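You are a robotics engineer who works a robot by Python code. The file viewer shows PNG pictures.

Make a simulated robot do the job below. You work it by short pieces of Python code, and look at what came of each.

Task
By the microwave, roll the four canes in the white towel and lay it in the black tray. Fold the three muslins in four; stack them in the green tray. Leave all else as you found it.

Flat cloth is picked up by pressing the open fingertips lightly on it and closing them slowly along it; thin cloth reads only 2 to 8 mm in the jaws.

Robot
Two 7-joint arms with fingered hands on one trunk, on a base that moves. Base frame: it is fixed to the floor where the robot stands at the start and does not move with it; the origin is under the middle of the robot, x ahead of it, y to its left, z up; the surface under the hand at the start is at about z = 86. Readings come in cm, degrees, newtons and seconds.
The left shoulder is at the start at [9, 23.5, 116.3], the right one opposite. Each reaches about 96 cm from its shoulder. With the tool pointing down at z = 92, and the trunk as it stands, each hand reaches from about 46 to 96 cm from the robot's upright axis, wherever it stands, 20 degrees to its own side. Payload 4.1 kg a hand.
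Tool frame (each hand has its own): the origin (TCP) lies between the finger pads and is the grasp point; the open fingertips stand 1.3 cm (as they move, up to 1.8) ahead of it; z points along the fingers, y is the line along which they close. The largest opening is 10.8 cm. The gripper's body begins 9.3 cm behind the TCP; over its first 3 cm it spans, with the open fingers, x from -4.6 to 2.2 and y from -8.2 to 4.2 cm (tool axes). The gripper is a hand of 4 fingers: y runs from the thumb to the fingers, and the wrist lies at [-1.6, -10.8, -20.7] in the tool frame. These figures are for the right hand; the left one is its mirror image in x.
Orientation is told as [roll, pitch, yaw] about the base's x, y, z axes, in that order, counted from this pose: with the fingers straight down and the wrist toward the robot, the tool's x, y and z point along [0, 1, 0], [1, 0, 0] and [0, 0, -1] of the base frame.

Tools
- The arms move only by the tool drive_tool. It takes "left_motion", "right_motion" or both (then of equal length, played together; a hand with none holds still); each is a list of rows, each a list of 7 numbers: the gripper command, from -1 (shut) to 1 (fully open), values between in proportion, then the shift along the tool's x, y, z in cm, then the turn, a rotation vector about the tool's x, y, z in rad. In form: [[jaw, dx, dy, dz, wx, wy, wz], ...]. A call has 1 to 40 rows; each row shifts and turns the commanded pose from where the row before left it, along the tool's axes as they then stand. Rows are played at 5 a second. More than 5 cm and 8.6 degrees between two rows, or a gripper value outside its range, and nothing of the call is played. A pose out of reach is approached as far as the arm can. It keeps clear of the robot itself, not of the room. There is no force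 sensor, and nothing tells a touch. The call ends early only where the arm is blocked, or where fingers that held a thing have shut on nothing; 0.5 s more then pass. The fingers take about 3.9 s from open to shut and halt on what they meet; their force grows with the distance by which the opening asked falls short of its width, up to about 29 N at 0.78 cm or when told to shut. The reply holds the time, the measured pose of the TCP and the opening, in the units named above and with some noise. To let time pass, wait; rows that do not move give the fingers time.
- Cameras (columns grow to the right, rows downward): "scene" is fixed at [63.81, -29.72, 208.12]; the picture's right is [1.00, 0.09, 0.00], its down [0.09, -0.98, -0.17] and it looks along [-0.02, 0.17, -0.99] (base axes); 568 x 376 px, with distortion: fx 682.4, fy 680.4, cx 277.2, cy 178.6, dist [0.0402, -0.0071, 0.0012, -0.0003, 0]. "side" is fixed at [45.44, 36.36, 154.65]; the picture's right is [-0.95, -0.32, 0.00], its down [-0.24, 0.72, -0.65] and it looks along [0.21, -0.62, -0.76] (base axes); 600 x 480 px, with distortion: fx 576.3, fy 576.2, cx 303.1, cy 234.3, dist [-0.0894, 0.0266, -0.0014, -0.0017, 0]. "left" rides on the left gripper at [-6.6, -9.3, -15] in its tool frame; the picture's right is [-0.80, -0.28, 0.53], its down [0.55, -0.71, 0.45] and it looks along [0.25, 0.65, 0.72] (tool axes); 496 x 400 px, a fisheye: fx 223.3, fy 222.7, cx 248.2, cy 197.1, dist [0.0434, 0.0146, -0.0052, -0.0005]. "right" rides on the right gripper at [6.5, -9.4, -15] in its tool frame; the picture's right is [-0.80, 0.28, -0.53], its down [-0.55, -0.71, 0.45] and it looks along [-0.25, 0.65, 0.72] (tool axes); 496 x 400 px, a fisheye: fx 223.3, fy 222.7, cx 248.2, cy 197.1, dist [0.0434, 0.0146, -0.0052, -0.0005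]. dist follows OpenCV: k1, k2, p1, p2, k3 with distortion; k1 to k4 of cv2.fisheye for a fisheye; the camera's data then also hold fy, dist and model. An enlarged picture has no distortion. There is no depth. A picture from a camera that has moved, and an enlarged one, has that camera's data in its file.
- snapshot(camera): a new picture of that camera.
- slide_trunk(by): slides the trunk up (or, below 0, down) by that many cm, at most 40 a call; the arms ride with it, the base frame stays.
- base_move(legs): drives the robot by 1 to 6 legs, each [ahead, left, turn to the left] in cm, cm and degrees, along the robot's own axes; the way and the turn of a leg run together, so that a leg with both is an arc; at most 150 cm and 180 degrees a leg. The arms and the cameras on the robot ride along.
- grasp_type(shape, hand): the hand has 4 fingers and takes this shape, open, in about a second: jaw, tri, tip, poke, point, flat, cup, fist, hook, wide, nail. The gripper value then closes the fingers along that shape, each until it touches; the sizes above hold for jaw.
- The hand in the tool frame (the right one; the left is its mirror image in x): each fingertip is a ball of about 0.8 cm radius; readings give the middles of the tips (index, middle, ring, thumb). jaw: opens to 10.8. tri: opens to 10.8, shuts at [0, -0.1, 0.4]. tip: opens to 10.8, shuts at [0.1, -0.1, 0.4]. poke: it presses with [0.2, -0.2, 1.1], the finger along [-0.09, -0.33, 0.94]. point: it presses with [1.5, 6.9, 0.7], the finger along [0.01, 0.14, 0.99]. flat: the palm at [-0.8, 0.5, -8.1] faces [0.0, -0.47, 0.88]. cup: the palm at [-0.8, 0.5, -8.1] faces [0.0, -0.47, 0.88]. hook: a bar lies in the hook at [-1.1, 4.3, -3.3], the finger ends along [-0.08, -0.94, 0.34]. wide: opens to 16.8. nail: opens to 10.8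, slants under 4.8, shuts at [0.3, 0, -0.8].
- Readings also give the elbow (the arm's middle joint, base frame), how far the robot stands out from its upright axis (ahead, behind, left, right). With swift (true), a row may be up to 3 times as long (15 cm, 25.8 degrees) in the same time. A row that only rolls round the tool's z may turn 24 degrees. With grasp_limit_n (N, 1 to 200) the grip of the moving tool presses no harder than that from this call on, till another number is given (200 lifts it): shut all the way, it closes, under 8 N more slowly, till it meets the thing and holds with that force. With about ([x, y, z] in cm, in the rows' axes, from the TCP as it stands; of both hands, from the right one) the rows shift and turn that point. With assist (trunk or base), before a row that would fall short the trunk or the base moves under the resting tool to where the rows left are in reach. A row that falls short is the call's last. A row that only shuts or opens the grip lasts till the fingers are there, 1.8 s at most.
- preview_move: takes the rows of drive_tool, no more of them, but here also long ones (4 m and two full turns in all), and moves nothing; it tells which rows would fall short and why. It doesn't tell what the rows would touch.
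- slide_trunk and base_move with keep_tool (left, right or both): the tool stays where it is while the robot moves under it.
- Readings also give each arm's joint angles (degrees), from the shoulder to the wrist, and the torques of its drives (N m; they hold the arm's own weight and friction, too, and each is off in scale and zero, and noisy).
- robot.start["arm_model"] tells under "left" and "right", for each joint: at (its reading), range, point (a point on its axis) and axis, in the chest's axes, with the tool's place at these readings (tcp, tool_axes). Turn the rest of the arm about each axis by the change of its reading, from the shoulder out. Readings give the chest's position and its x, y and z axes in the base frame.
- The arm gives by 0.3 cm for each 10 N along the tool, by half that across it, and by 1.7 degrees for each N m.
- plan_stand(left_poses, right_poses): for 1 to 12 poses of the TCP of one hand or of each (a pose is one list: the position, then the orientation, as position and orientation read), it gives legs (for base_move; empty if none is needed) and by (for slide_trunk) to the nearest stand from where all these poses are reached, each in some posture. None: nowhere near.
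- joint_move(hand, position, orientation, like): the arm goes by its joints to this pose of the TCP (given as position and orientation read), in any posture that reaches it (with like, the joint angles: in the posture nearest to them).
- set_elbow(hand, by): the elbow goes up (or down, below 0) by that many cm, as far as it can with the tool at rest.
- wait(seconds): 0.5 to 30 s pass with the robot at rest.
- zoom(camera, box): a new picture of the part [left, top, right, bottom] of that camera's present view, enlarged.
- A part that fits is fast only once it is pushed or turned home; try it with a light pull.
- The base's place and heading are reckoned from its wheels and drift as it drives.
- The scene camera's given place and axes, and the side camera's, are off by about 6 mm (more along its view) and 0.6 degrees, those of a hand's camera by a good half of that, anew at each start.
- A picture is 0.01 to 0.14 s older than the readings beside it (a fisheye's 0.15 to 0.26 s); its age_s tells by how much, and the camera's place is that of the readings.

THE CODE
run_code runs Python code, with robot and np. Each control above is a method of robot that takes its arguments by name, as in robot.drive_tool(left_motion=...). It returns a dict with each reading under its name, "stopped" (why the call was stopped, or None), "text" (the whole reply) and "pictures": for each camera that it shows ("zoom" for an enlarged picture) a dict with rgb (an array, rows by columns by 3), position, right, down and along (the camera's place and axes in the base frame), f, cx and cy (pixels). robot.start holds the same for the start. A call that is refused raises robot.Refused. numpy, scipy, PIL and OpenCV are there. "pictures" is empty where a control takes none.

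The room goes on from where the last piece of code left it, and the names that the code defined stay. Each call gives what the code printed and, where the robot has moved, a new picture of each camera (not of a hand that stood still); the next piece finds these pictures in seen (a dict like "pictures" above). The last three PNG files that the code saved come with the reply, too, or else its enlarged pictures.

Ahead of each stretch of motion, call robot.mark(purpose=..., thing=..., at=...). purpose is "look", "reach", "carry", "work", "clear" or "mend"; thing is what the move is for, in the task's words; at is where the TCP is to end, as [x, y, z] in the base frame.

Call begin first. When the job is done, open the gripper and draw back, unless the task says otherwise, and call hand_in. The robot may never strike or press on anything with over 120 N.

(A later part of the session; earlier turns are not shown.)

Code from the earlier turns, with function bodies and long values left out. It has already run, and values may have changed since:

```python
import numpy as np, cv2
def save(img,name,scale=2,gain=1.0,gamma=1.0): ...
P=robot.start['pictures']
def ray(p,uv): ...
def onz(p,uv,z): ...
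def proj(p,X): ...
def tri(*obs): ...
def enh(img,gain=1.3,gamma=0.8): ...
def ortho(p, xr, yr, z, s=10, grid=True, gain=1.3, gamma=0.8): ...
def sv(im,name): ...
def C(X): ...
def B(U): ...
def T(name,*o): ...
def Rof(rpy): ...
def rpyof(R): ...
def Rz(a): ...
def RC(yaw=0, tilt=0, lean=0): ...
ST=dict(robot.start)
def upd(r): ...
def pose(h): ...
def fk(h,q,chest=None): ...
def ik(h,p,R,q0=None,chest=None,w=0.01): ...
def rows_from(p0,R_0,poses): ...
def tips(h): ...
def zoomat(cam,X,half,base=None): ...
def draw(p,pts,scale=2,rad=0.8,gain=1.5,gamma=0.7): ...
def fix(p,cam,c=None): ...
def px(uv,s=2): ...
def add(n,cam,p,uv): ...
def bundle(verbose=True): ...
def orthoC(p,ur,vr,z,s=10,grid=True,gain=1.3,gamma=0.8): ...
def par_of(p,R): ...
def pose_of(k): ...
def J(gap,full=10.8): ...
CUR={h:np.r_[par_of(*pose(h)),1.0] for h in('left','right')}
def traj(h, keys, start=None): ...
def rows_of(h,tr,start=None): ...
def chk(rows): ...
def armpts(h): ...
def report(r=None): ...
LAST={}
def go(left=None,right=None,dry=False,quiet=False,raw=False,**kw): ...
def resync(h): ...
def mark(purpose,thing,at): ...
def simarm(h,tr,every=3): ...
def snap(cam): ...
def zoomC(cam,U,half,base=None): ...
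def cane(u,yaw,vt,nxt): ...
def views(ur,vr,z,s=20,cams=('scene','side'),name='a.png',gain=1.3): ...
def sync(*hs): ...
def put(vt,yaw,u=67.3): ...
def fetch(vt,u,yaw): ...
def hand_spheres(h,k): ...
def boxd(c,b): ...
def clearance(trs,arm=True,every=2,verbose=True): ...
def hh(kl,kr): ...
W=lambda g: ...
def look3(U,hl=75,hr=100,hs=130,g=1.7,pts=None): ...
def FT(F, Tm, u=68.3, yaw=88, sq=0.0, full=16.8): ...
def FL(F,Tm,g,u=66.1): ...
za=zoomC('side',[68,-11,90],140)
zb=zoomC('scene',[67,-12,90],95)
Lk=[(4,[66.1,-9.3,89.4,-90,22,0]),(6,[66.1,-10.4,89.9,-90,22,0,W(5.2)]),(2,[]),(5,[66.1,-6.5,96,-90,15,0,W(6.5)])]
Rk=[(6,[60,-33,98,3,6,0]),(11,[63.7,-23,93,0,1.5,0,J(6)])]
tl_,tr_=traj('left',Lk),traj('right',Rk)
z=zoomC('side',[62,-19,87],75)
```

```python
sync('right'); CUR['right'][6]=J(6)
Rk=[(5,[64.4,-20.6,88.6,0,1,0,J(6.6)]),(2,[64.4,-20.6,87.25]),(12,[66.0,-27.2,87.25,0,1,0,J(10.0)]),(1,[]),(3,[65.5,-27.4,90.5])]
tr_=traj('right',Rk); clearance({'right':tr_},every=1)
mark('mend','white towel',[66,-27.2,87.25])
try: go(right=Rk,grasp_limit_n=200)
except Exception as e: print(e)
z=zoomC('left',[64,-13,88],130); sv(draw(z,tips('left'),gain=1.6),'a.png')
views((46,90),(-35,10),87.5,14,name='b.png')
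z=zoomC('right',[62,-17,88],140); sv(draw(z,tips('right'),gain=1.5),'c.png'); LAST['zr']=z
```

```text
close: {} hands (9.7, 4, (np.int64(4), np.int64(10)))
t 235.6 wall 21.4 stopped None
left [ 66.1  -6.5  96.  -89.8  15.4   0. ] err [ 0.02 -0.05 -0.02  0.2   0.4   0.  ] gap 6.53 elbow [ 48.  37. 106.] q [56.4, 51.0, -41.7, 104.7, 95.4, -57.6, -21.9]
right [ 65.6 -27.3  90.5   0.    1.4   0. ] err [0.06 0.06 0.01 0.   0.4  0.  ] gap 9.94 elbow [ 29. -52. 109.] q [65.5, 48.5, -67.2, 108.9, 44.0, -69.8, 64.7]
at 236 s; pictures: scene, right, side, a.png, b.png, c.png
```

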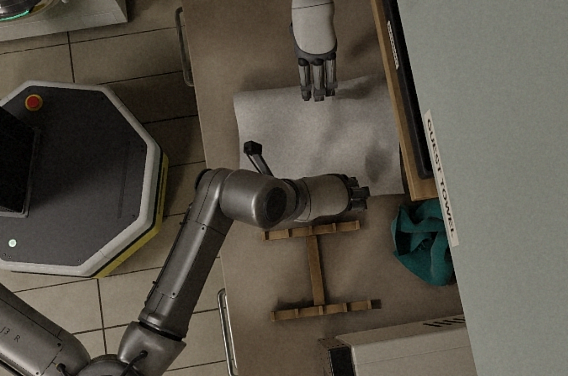

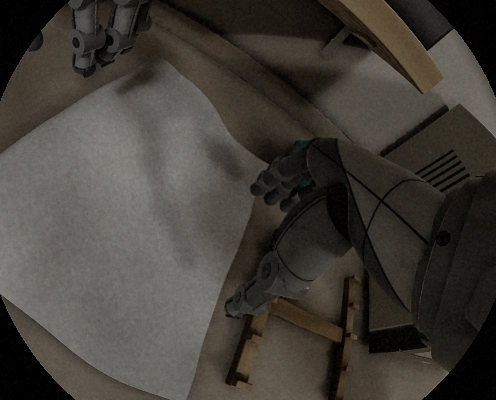

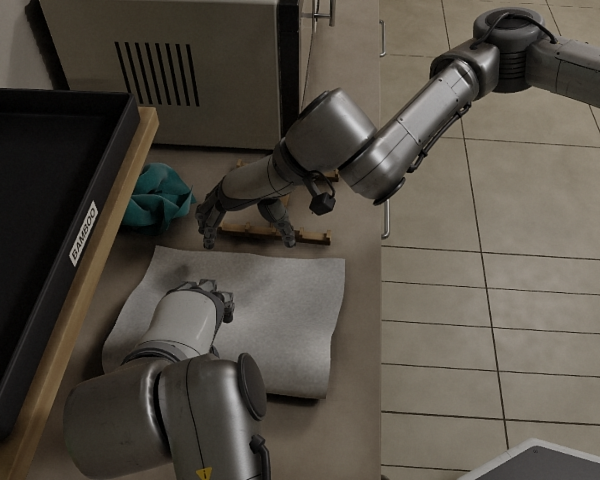

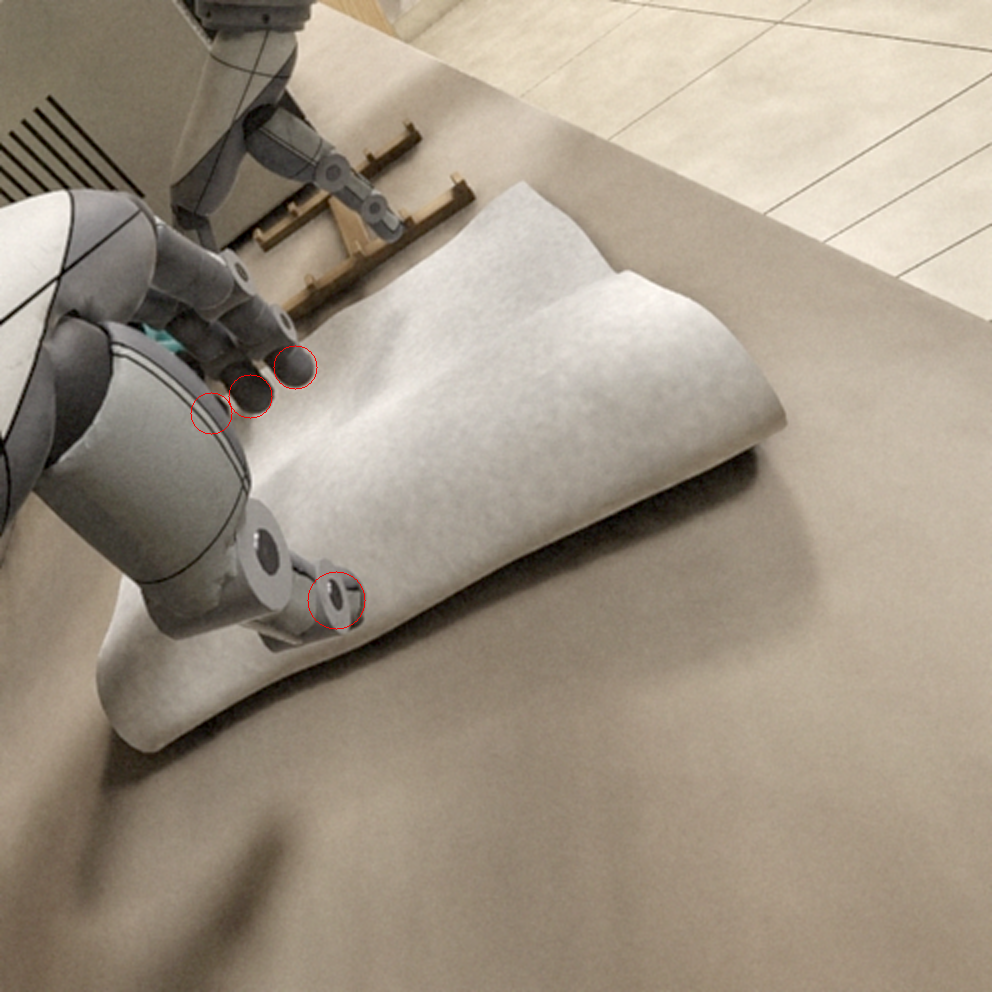

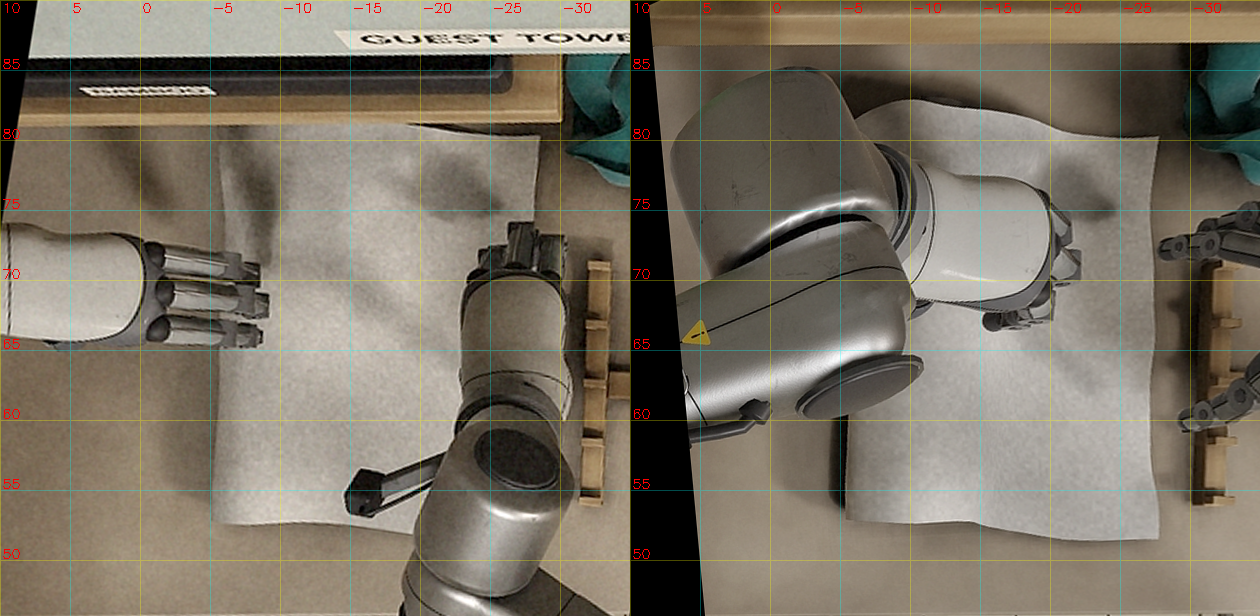

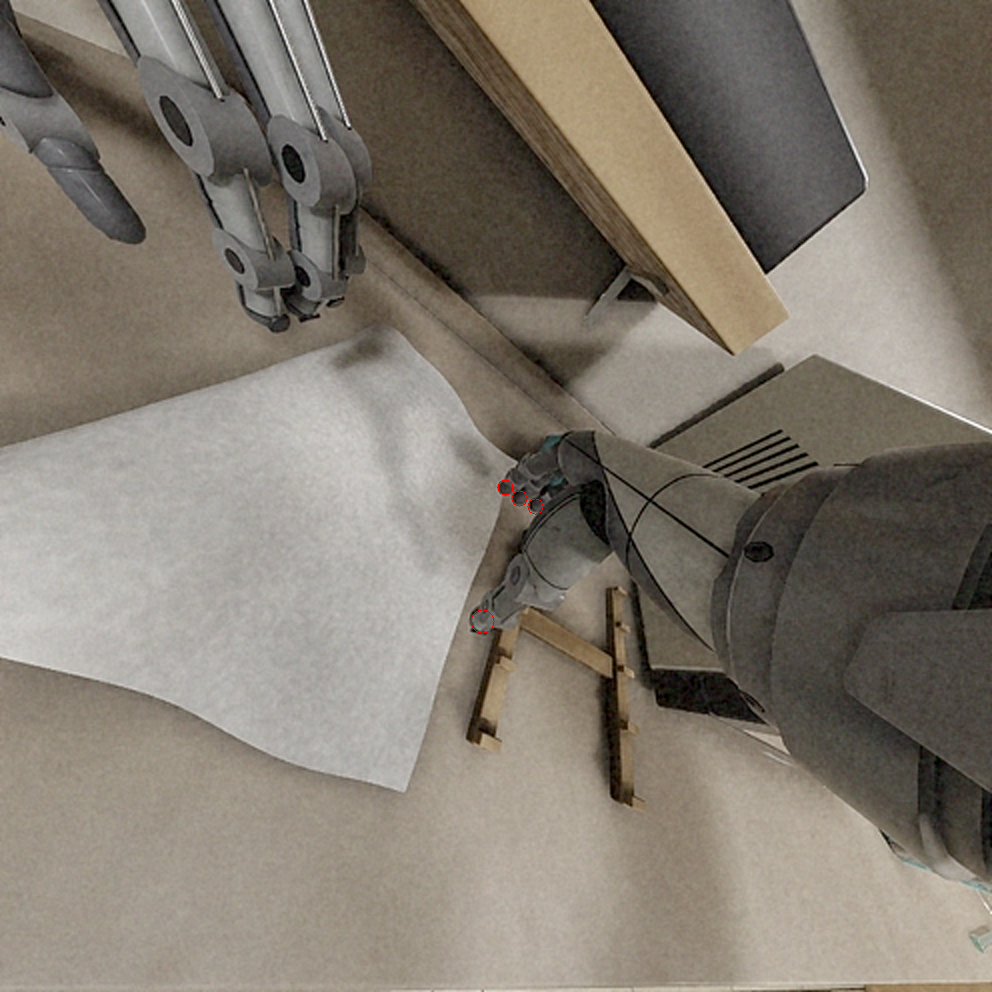

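```python
sync('left','right'); CUR['left'][6]=W(6.5); CUR['right'][6]=J(10)
Lk=[(8,[66.2,-10.8,93,-90,4,0,W(13.5)]),(3,[66.2,-11.8,90.5,-90,2.3,0]),(4,[66.2,-11.8,86.7]),(5,[66.2,-12.4,87.4,-90,2.3,0,W(10.6)]),(6,[66.2,-12.4,87.45,-90,2.5,0,W(7.4)]),(2,[])]
Rk=[(3,[64,-30,94.5,2,3,0]),(8,[57,-40,100,25,10,0,J(6)])]
tl_,tr_=traj('left',Lk),traj('right',Rk); tr_=np.vstack([tr_]+[tr_[-1:]]*(len(tl_)-len(tr_))); clearance({'left':tl_,'right':tr_},every=1)
mark('reach','white towel',[66.2,-12.4,87.45])
try: go(left=Lk,right=Rk,grasp_limit_n=12)
except Exception as e: print(e)
print(C(tips('left')).round(1),ST['left_fingertips'])
z=zoomC('left',[64,-13,88],130); sv(draw(z,tips('left'),gain=1.6),'a.png')
views((46,90),(-35,10),87.5,14,name='b.png')
z=zoomC('right',[60,-15,88],75); sv(draw(z,tips('left'),gain=1.5),'c.png')
```

```text
close: {('left', 'shelf'): (3.1, 27, 9), ('left', 'btray'): (3.6, 10, 9)} hands (14.0, 0, (np.int64(4), np.int64(10)))
t 243.1 wall 33.1 stopped None
left [ 66.2 -12.6  87.4 -90.    2.4   0.1] err [-0.04 -0.16  0.   -0.   -0.1   0.1 ] gap 7.15 elbow [ 50.  29. 105.] q [61.9, 39.8, -54.6, 95.9, 83.2, -60.6, -16.3]
right [ 57.  -40.  100.   25.    9.8   0. ] err [ 0.02  0.02  0.03  0.   -0.2   0.  ] gap 5.98 elbow [ 13. -62. 118.] q [61.6, 79.1, -57.7, 120.5, 74.6, -44.0, 23.9]
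[[ 65.4 -16.8  87.2]
 [ 67.1 -16.9  87.3]
 [ 68.9 -16.4  87.6]
 [ 66.7  -8.3  87. ]] [[-0.75, 4.22, 0.42], [0.93, 4.29, 0.33], [2.73, 3.87, 0.03], [0.51, -4.3, 0.31]]
at 243 s; pictures: scene, right, left, side, a.png, b.png, c.png
```

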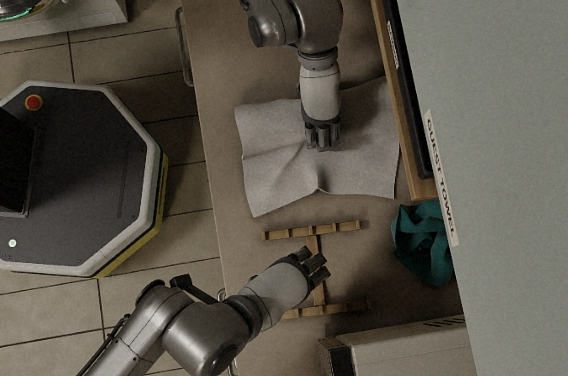

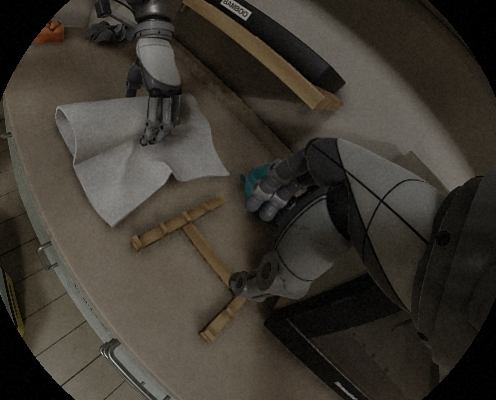

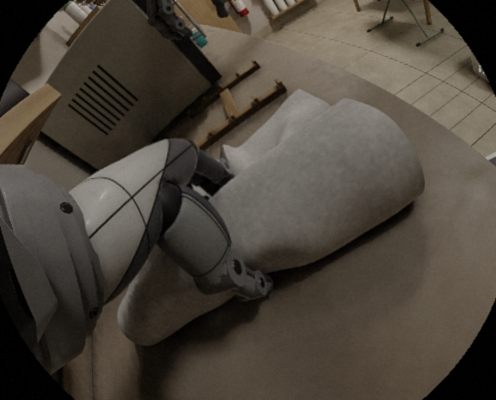

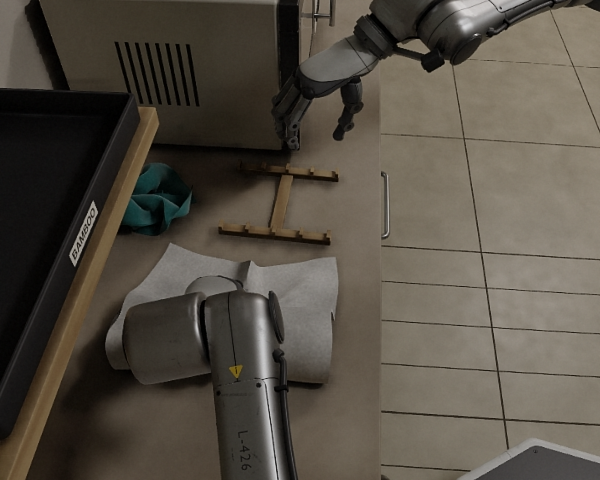

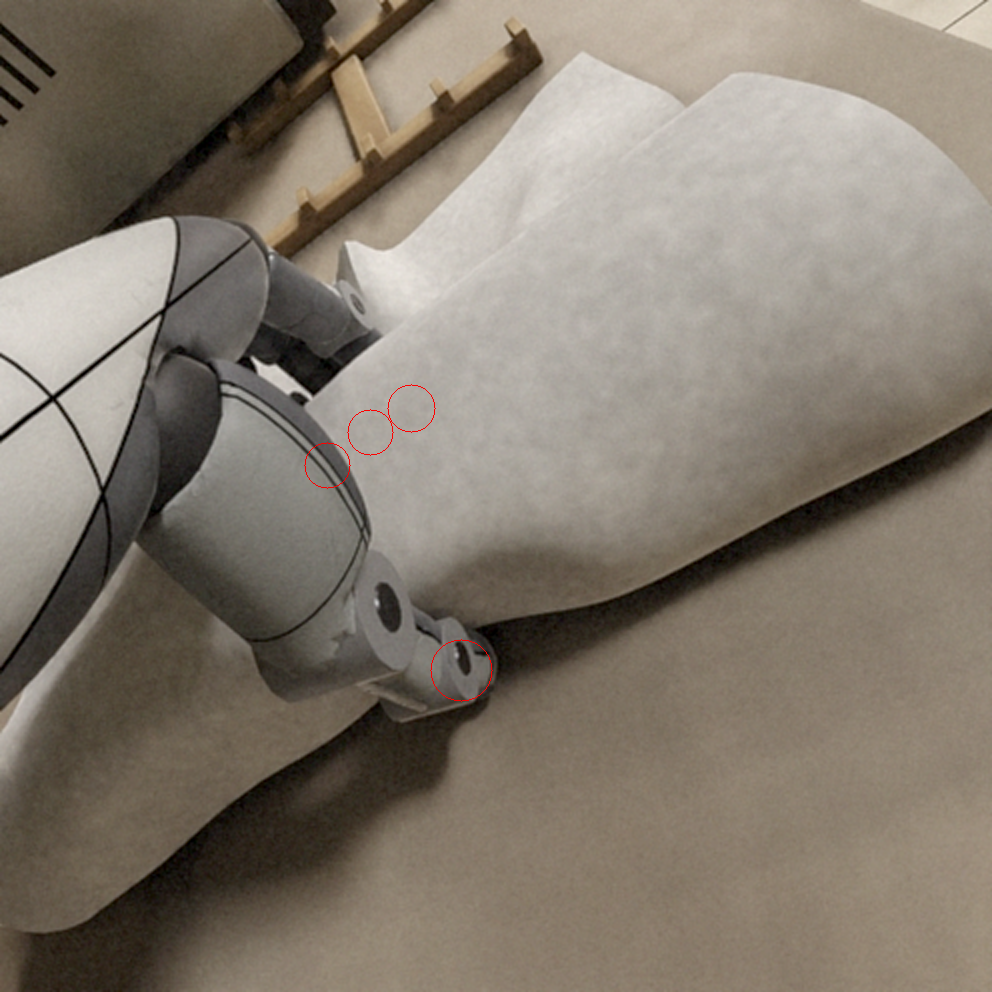

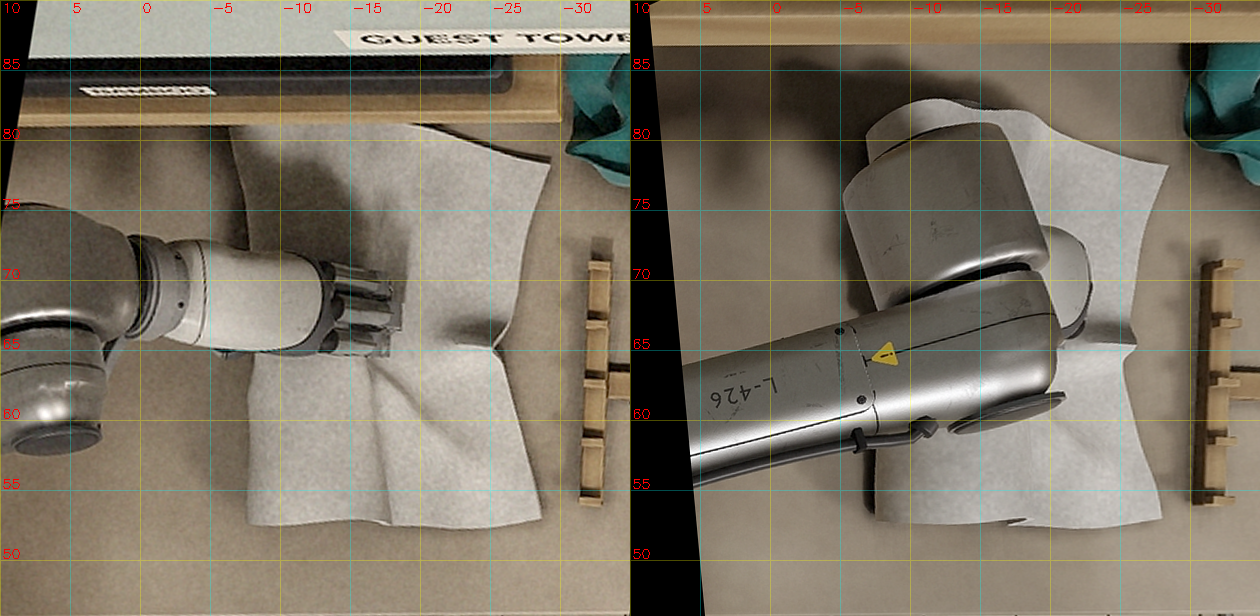

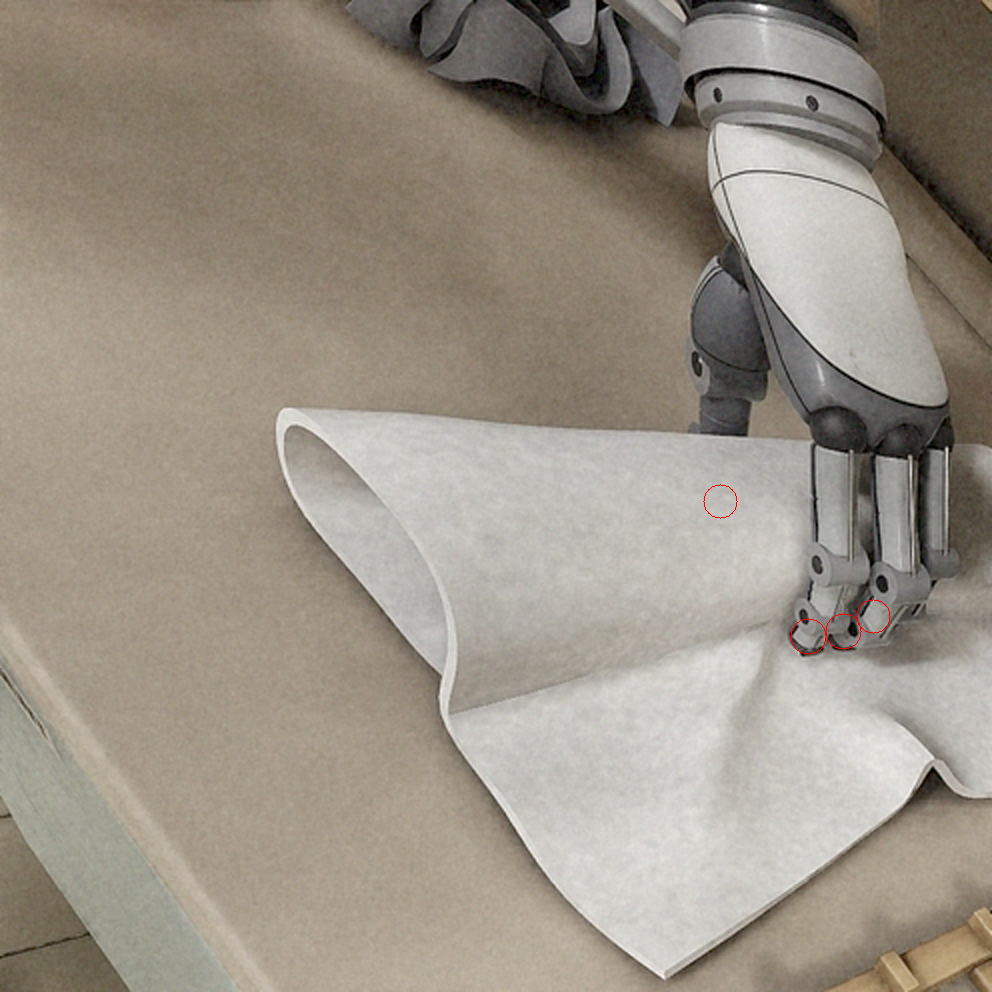

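```python
mark('reach','white towel',[66.2,-12.4,87.45])
try: go(left=[(4,[66.2,-12.6,87.4,-90,2.8,0,W(5.2)]),(2,[])],grasp_limit_n=14)
except Exception as e: print(e)
print(C(tips('left')).round(1),ST['left_fingertips'])
z=zoomC('right',[54,-13,88],40); sv(draw(z,tips('left'),gain=1.5),'c.png')
z=zoomC('left',[64,-13,88],130); sv(draw(z,tips('left'),gain=1.6),'a.png')
```

```text
t 245.0 wall 12.9 stopped None
left [ 66.1 -12.8  87.5 -90.    2.5   0.1] err [-0.06 -0.19  0.12 -0.   -0.3   0.1 ] gap 4.97 elbow [ 50.  29. 105.] q [62.0, 39.6, -54.6, 95.8, 83.1, -60.5, -16.1]
right [ 57.  -40.  100.   25.    9.8   0. ] err [ 0.02  0.04  0.03  0.   -0.2   0.  ] gap 5.98 elbow [ 13. -62. 118.] q [61.6, 79.0, -57.7, 120.5, 74.6, -44.0, 24.0]
[[ 65.3 -16.1  87.2]
 [ 67.  -16.2  87.2]
 [ 68.9 -15.8  87.5]
 [ 66.5  -9.3  86.9]] [[-0.83, 3.3, 0.49], [0.9, 3.4, 0.49], [2.77, 2.98, 0.11], [0.35, -3.52, 0.45]]
at 245 s; pictures: scene, left, side, c.png, a.png
```

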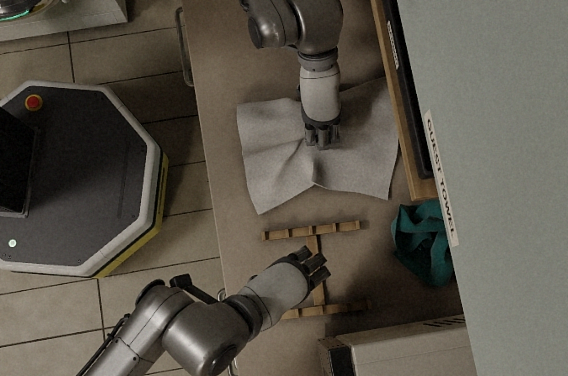

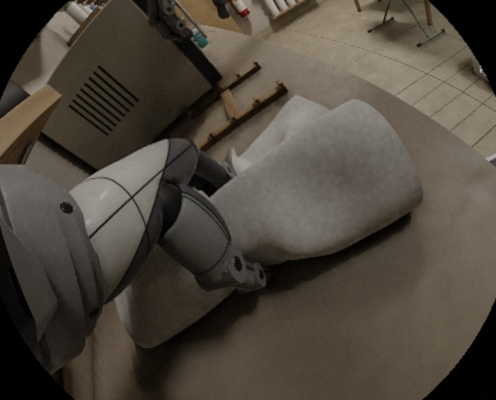

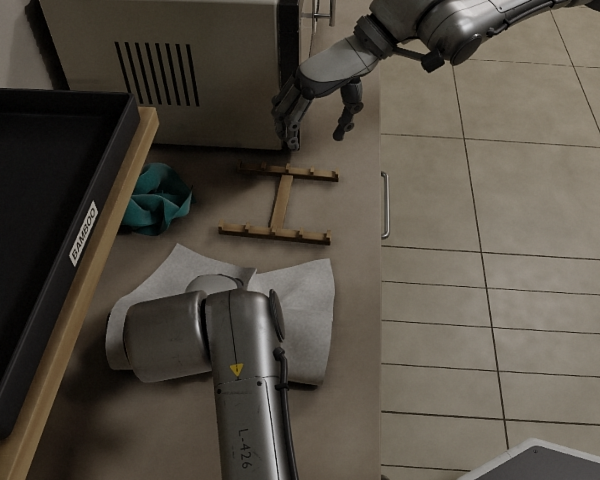

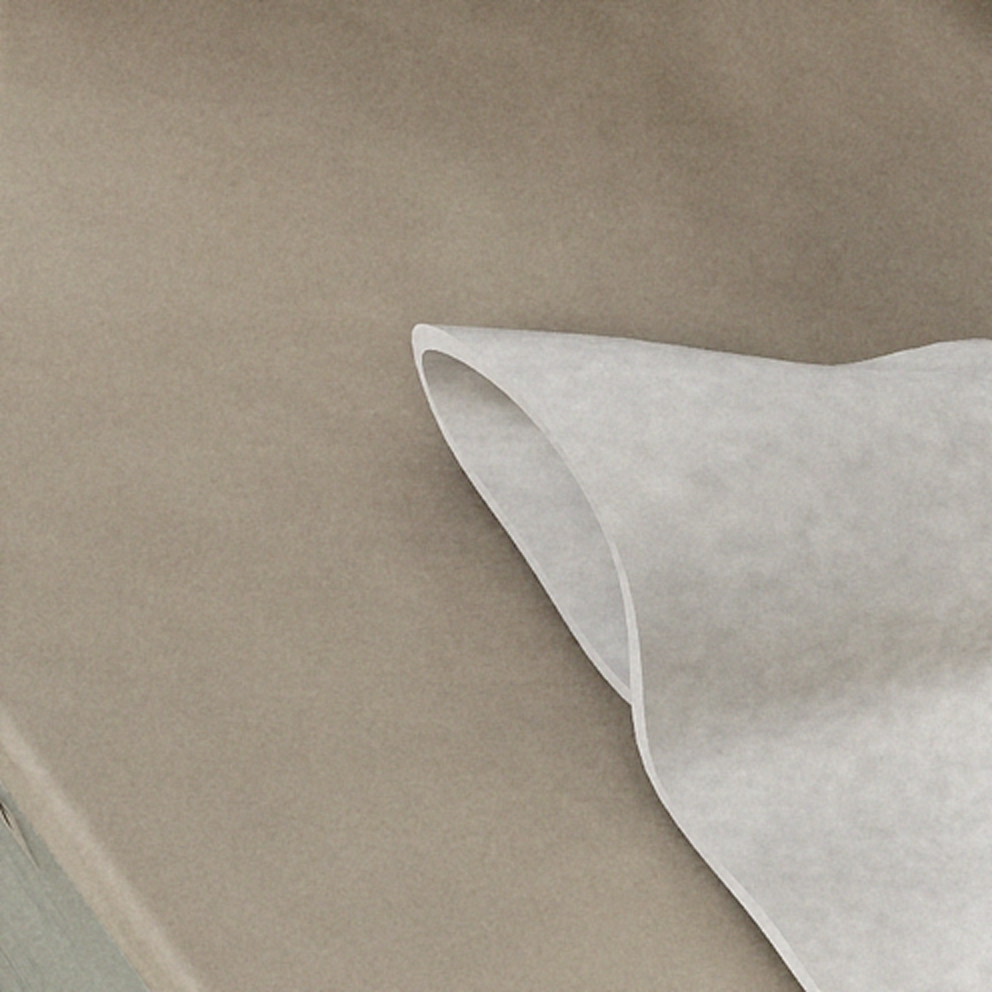

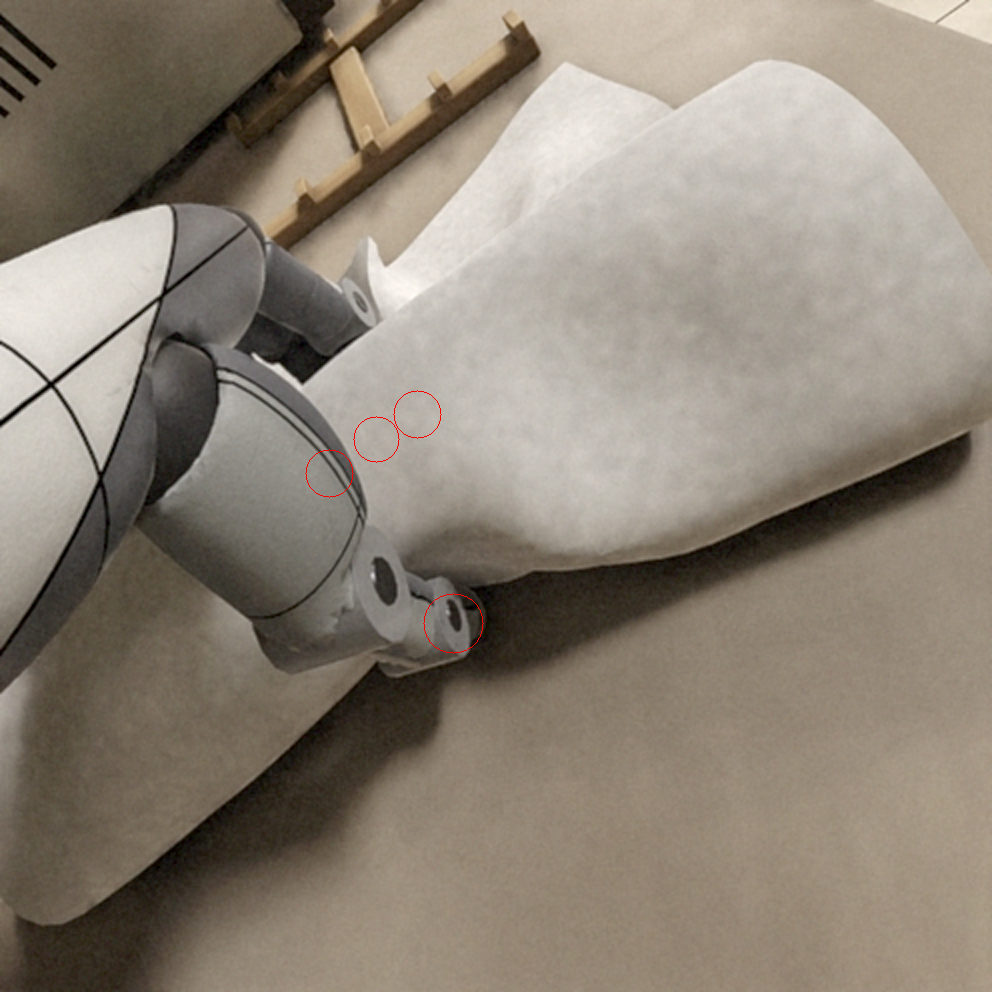

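```python
sync('right'); CUR['right'][6]=J(6)
Rk=[(12,[50.5,-21.5,92.5,3,52,0,J(1.5)])]
tr_=traj('right',Rk); clearance({'right':tr_},every=1); simarm('right',tr_,4)
t=robot.preview_move(right_motion=rows_of('right',tr_))['text']; print(t)
```

```text
close: {} hands (18.7, 8, (np.int64(4), np.int64(4)))
0 [ 57. -40. 100.  25.  11.   0.] e 0.0 wrist [ 44. -47. 118.] elbow [ 13. -62. 117.] [ 61.  79. -58. 121.  73. -43.  25.]
4 [ 55. -33.  97.  17.  26.   0.] e 0.0 wrist [ 37. -40. 111.] elbow [ 11. -61. 104.] [ 34.  67. -41. 133.  29. -48.  50.]
8 [ 52. -24.  94.   6.  45.   0.] e 0.0 wrist [ 30. -29. 100.] elbow [  7. -49.  85.] [ 14.  38. -43. 135. -21. -53.  56.]
11 [ 50. -22.  92.   3.  52.   0.] e 0.0 wrist [ 28. -24.  97.] elbow [  5. -43.  81.] [  8.  29. -45. 131. -39. -49.  58.]
every row is in reach
right fingertips at the last pose, as now bent (base frame): [[56.5, -7.3, 95.1], [56.9, -9.2, 95.2], [57.2, -10.8, 95.6], [52.3, -9.9, 89.3]]
at 245 s; pictures: scene, side
```

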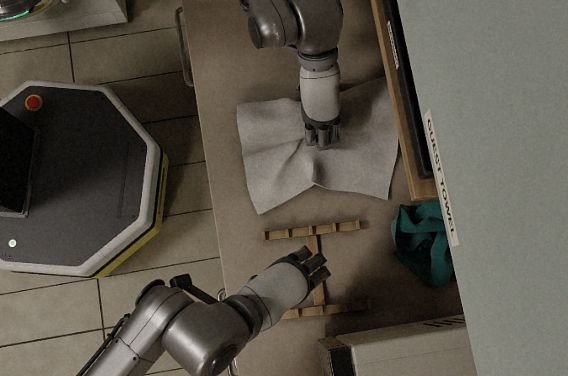

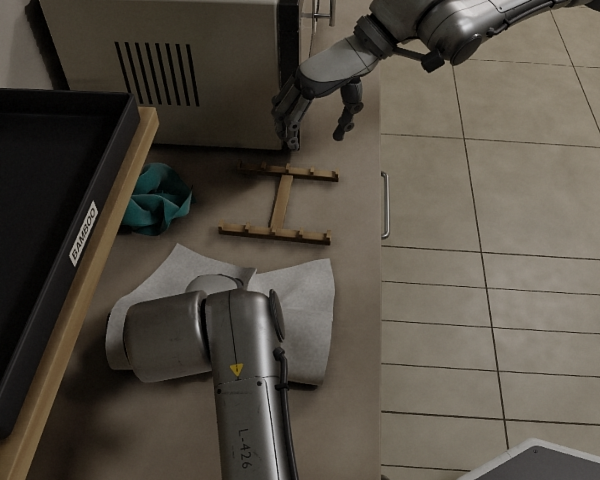

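```python
mark('look','four canes',[50.5,-21.5,92.5])
go(right=Rk)
z=zoomC('right',[54,-13,88],62); sv(draw(z,tips('left'),gain=1.9,gamma=0.55),'c.png'); LAST['zr']=z; print(C(z['position']))
```

```text
t 248.6 wall 28.2 stopped None
left [ 66.2 -12.7  87.5 -90.    2.7   0.1] err [-0.04 -0.12  0.11  0.   -0.1   0.1 ] gap 4.99 elbow [ 50.  29. 105.] q [62.1, 39.7, -54.9, 95.6, 83.4, -60.1, -16.4]
right [ 50.5 -21.5  92.5   3.4  51.7  -0.3] err [ 0.05 -0.    0.    0.4  -0.3  -0.3 ] gap 1.63 elbow [  7. -48.  84.] q [13.5, 36.9, -51.5, 131.6, -42.2, -53.8, 69.1]
[ 32.53 -15.69  94.27]
at 249 s; pictures: scene, right, side, c.png
```

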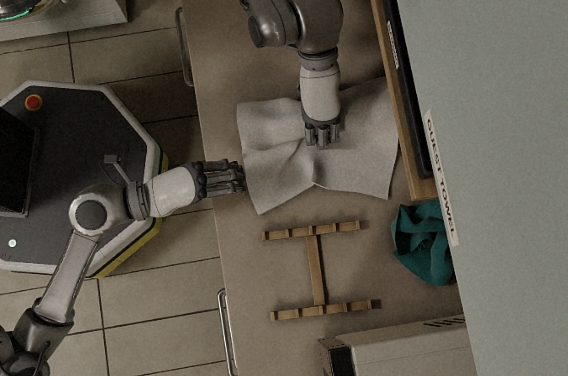

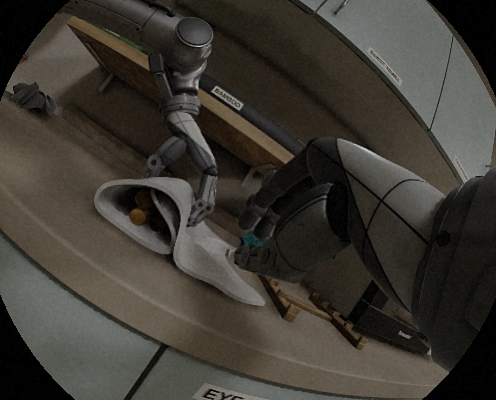

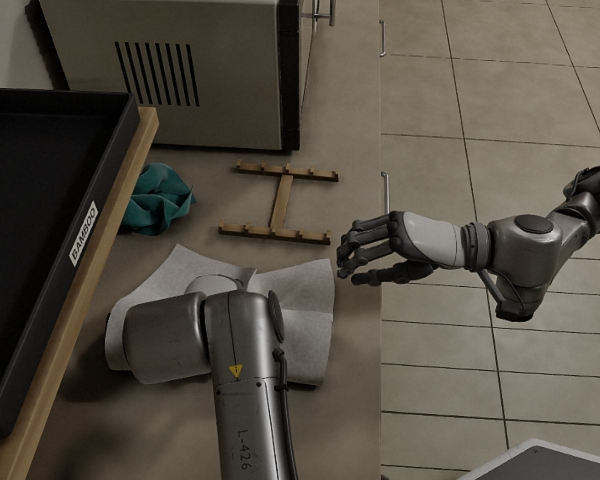

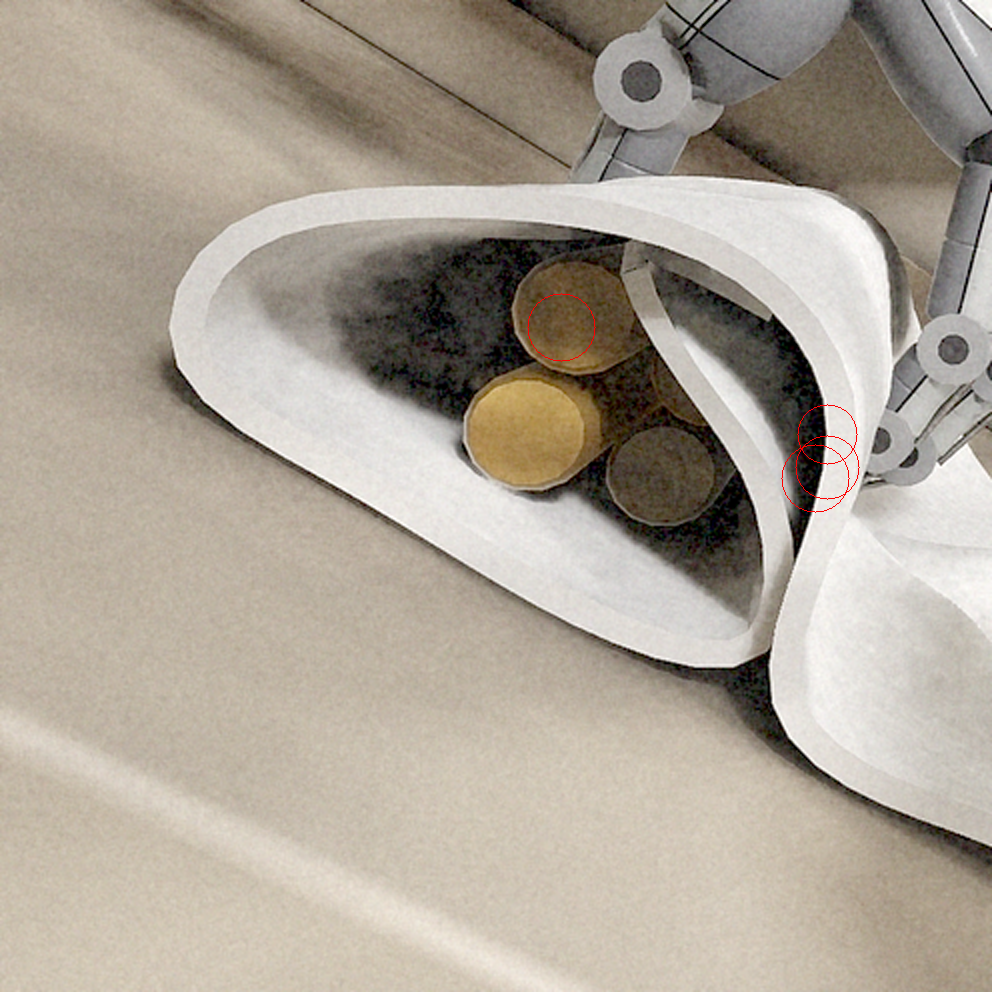

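```python
def onu(p,uv,u):
    o,d=ray(p,uv) if isinstance(ray(p,uv),tuple) else (p['position'],ray(p,uv))
    o_=C(o).ravel(); d_=C(o+np.ravel(d)).ravel()-o_
    return o_+d_*(u-o_[0])/d_[0]
z=LAST['zr']
out=[(470,545),(330,470),(215,400),(188,335),(205,270),(280,215),(420,200),(600,212),(720,260),(810,340),(840,440),(825,540),(795,640),(800,730),(900,790)]
Pp=np.array([onu(z,px(q),52.7) for q in out]); print(Pp[:,1:].round(1)); print(np.cumsum(np.linalg.norm(np.diff(Pp,axis=0),axis=1)).round(1))
fl=[(470,545),(600,620),(720,650),(775,580),(750,450),(680,350),(635,265)]
Pf=np.array([onu(z,px(q),52.9) for q in fl]); print(Pf[:,1:].round(1)); print(np.cumsum(np.linalg.norm(np.diff(Pf,axis=0),axis=1)).round(1))
for q,rp in (((524,433),59),((573,317),57),((660,476),53),((702,378),53)):
    d=z['f']*0.95/(rp/2); o=z['position']; r_=ray(z,px(q)); r_=np.ravel(r_[1] if isinstance(r_,tuple) else r_); X=o+r_/(r_@z['along'])*d; print(C(X).round(1))
zc=zoomC('right',[80,-20,140],110); sv(draw(zc,[],gain=1.6),'a.png'); LAST['zc']=zc
```

```text
[[-12.7  86.7]
 [-10.6  86.7]
 [ -8.9  86.8]
 [ -8.2  87.2]
 [ -7.8  88.2]
 [ -8.2  89.2]
 [ -9.5  90.4]
 [-11.5  91.6]
 [-13.   91.8]
 [-14.9  91.6]
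 [-15.9  90.6]
 [-16.5  89.3]
 [-17.   87.7]
 [-17.9  86.7]
 [-19.6  86.6]]
[ 2.1  3.8  4.6  5.6  6.6  8.4 10.8 12.3 14.2 15.6 17.1 18.7 20.1 21.9]
[[-12.6  86.6]
 [-14.6  86.7]
 [-16.1  87.1]
 [-16.3  88.3]
 [-14.9  89.7]
 [-13.4  90.5]
 [-12.2  91.2]]
[2.  3.6 4.8 6.8 8.5 9.9]
[ 55.8 -11.7  87.5]
[ 56.6 -11.2  89.3]
[ 57.9 -13.7  87.4]
[ 57.8 -13.3  89.3]
at 249 s; pictures: a.png
```

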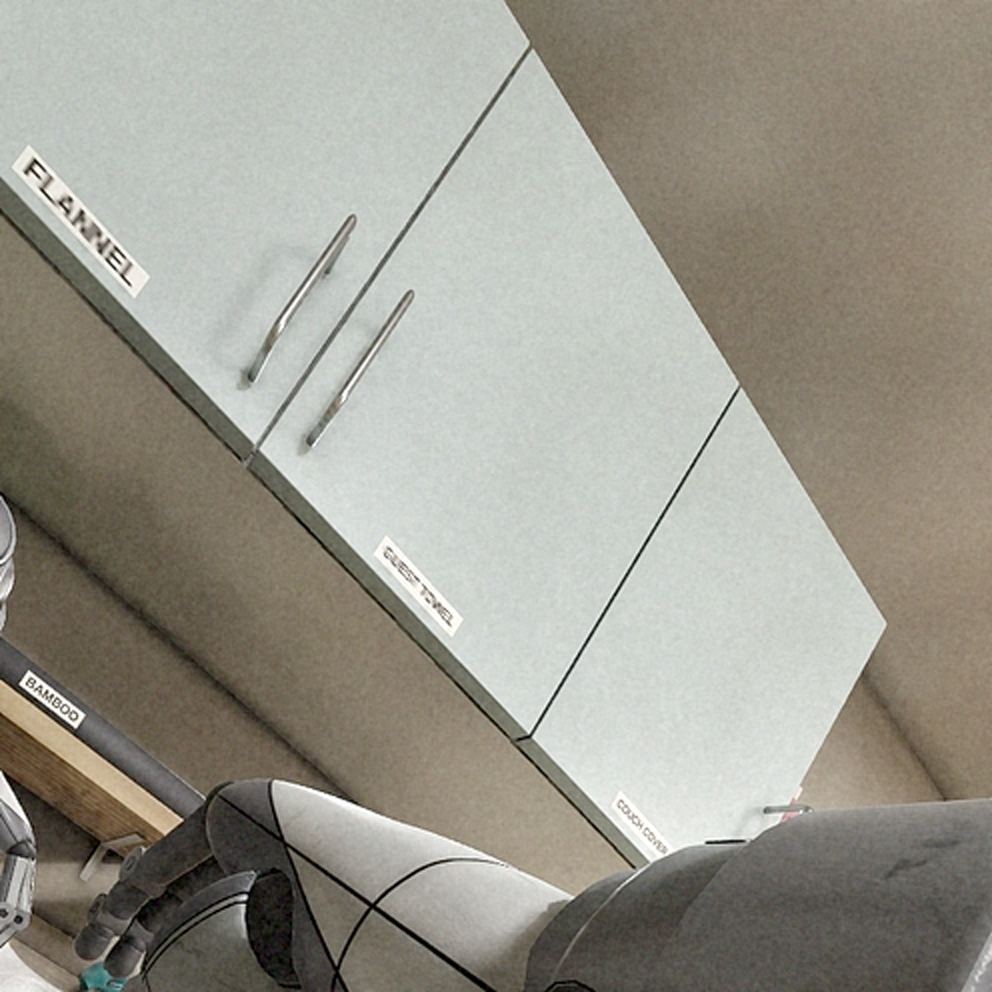

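```python
T('label corner',(LAST['zc'],px((374,561))),(fix(P['scene'],'scene'),(433.5,111))) if False else None
sync('right'); CUR['right'][6]=J(1.6)
Rk=[(5,[55,-24,94,2,33,0,J(4)]),(7,[65.3,-24.3,90.5,0,2,0,J(7.6)])]
tr_=traj('right',Rk); clearance({'right':tr_},every=1); print(chk(rows_of('right',tr_)))
t=robot.preview_move(right_motion=rows_of('right',tr_))['text']; print(t); assert 'every row' in t
mark('reach','white towel',[65.3,-24.3,90.5])
go(right=Rk)
z=zoomC('right',[64,-22,87],100); sv(orthoC(z,(50,80),(-32,-12),86.4,30,gain=1.5),'c.png')
views((46,90),(-35,10),86.4,14,name='b.png')
```

```text
close: {} hands (6.5, 11, (np.int64(4), np.int64(5)))
(np.float64(2.08), np.float64(5.9))
every row is in reach
right fingertips at the last pose, as now bent (base frame): [[70.4, -7.1, 90.2], [70.9, -8.8, 90.2], [71.4, -10.5, 90.5], [67.6, -8.6, 90.2]]
t 251.5 wall 21.1 stopped None
left [ 66.2 -12.7  87.5 -90.1   2.7   0.1] err [-0.04 -0.11  0.11 -0.1  -0.1   0.1 ] gap 4.99 elbow [ 50.  29. 105.] q [62.0, 39.8, -54.9, 95.9, 83.3, -60.1, -16.2]
right [ 65.3 -24.3  90.6  -0.    2.3   0.2] err [-0.04 -0.02  0.15 -0.    0.3   0.2 ] gap 7.66 elbow [ 29. -47.  99.] q [52.7, 34.6, -47.5, 108.4, 33.8, -85.0, 53.0]
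at 252 s; pictures: scene, right, side, c.png, b.png
```

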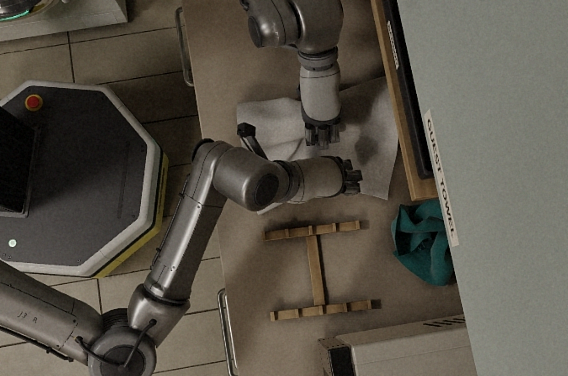

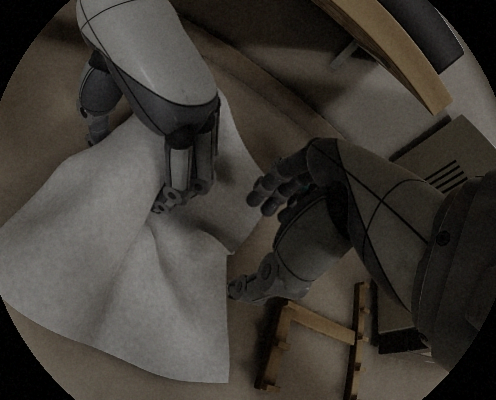

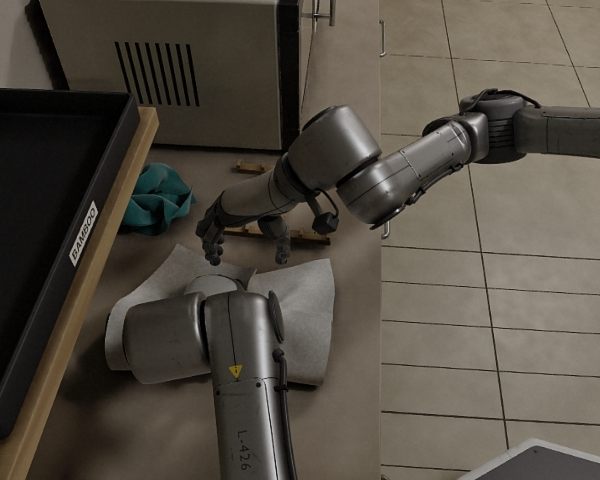

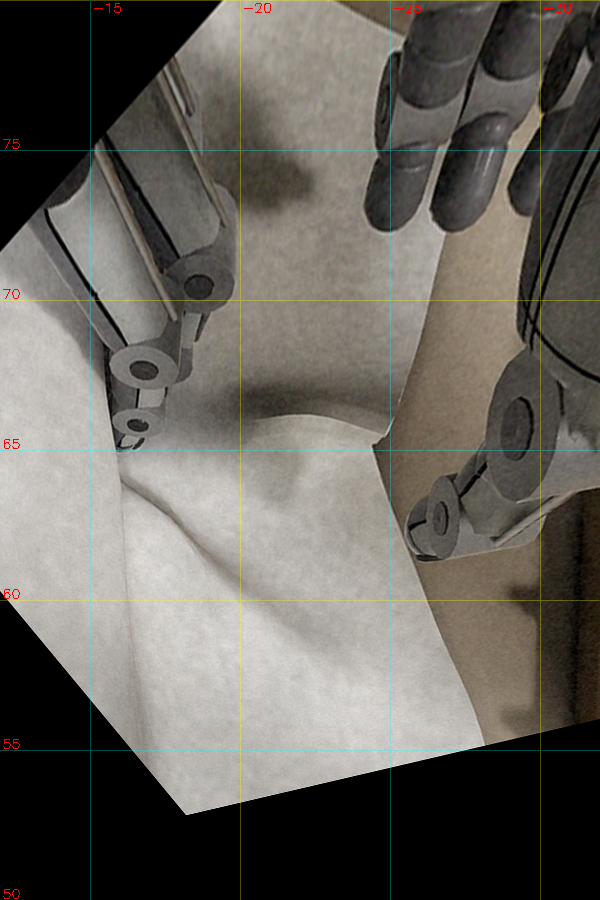

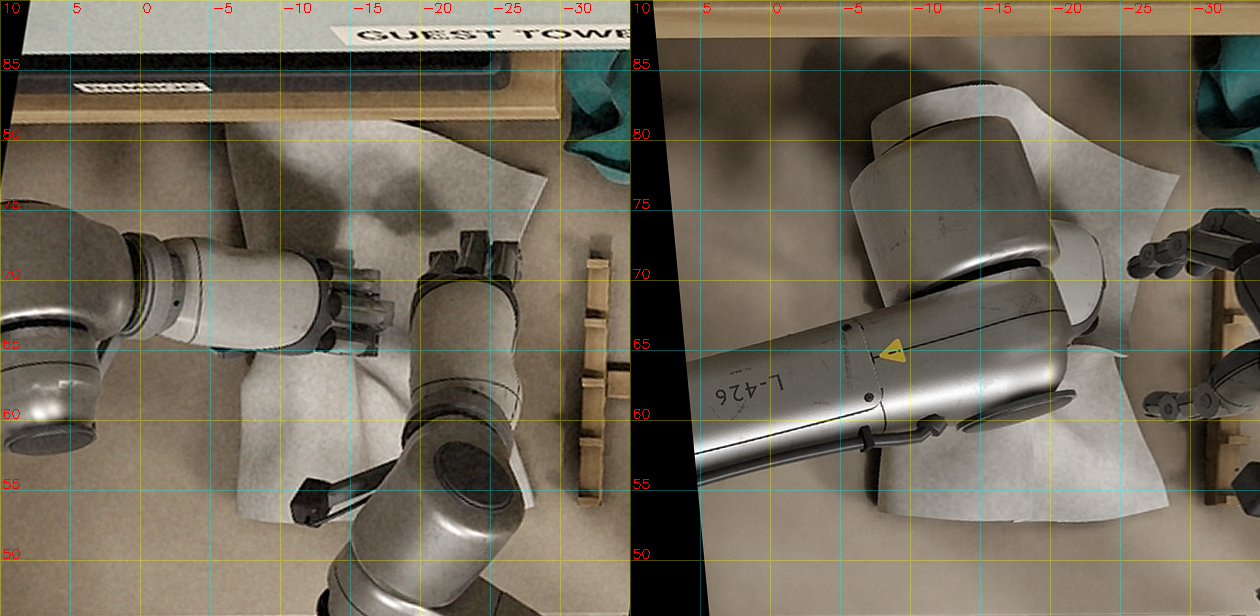

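```python
sync('left','right'); CUR['right'][6]=J(7.6); CUR['left'][6]=W(5.2)
Rk=[(4,[65.3,-23.7,87.25,0,1,0]),(9,[66.3,-27.4,87.25,0,1,0,J(10.2)])]
Lk=[(4,[66.15,-12.7,87.85]),(9,[66.15,-12.1,87.85])]
mark('work','white towel',[66.3,-27.4,87.25])
try: go(left=Lk,right=Rk,grasp_limit_n=14)
except Exception as e: print(e)
print(C(tips('left')).round(1))
z=zoomC('left',[64,-12,88],130); sv(draw(z,tips('left'),gain=1.6),'a.png')
views((46,90),(-35,10),88.5,14,name='b.png')
z=zoomC('right',[62,-17,88],140); sv(draw(z,tips('right'),gain=1.5),'c.png'); LAST['zr']=z
```

```text
t 254.6 wall 26.8 stopped None
left [ 66.1 -12.1  87.7 -90.    2.8   0. ] err [-0.   -0.04 -0.14  0.1   0.1  -0.1 ] gap 5.16 elbow [ 50.  29. 105.] q [61.8, 40.5, -54.6, 96.5, 83.7, -60.3, -16.4]
right [ 66.4 -27.3  87.5  -0.1   0.9   0. ] err [ 0.06  0.11  0.26 -0.1  -0.1   0.  ] gap 10.37 elbow [ 28. -48.  98.] q [50.7, 35.6, -47.3, 103.6, 34.5, -80.2, 49.2]
[[ 65.2 -15.9  87.5]
 [ 67.  -15.6  87.4]
 [ 68.9 -15.1  87.8]
 [ 66.5  -8.6  87.1]]
at 255 s; pictures: scene, right, left, side, a.png, b.png, c.png
```

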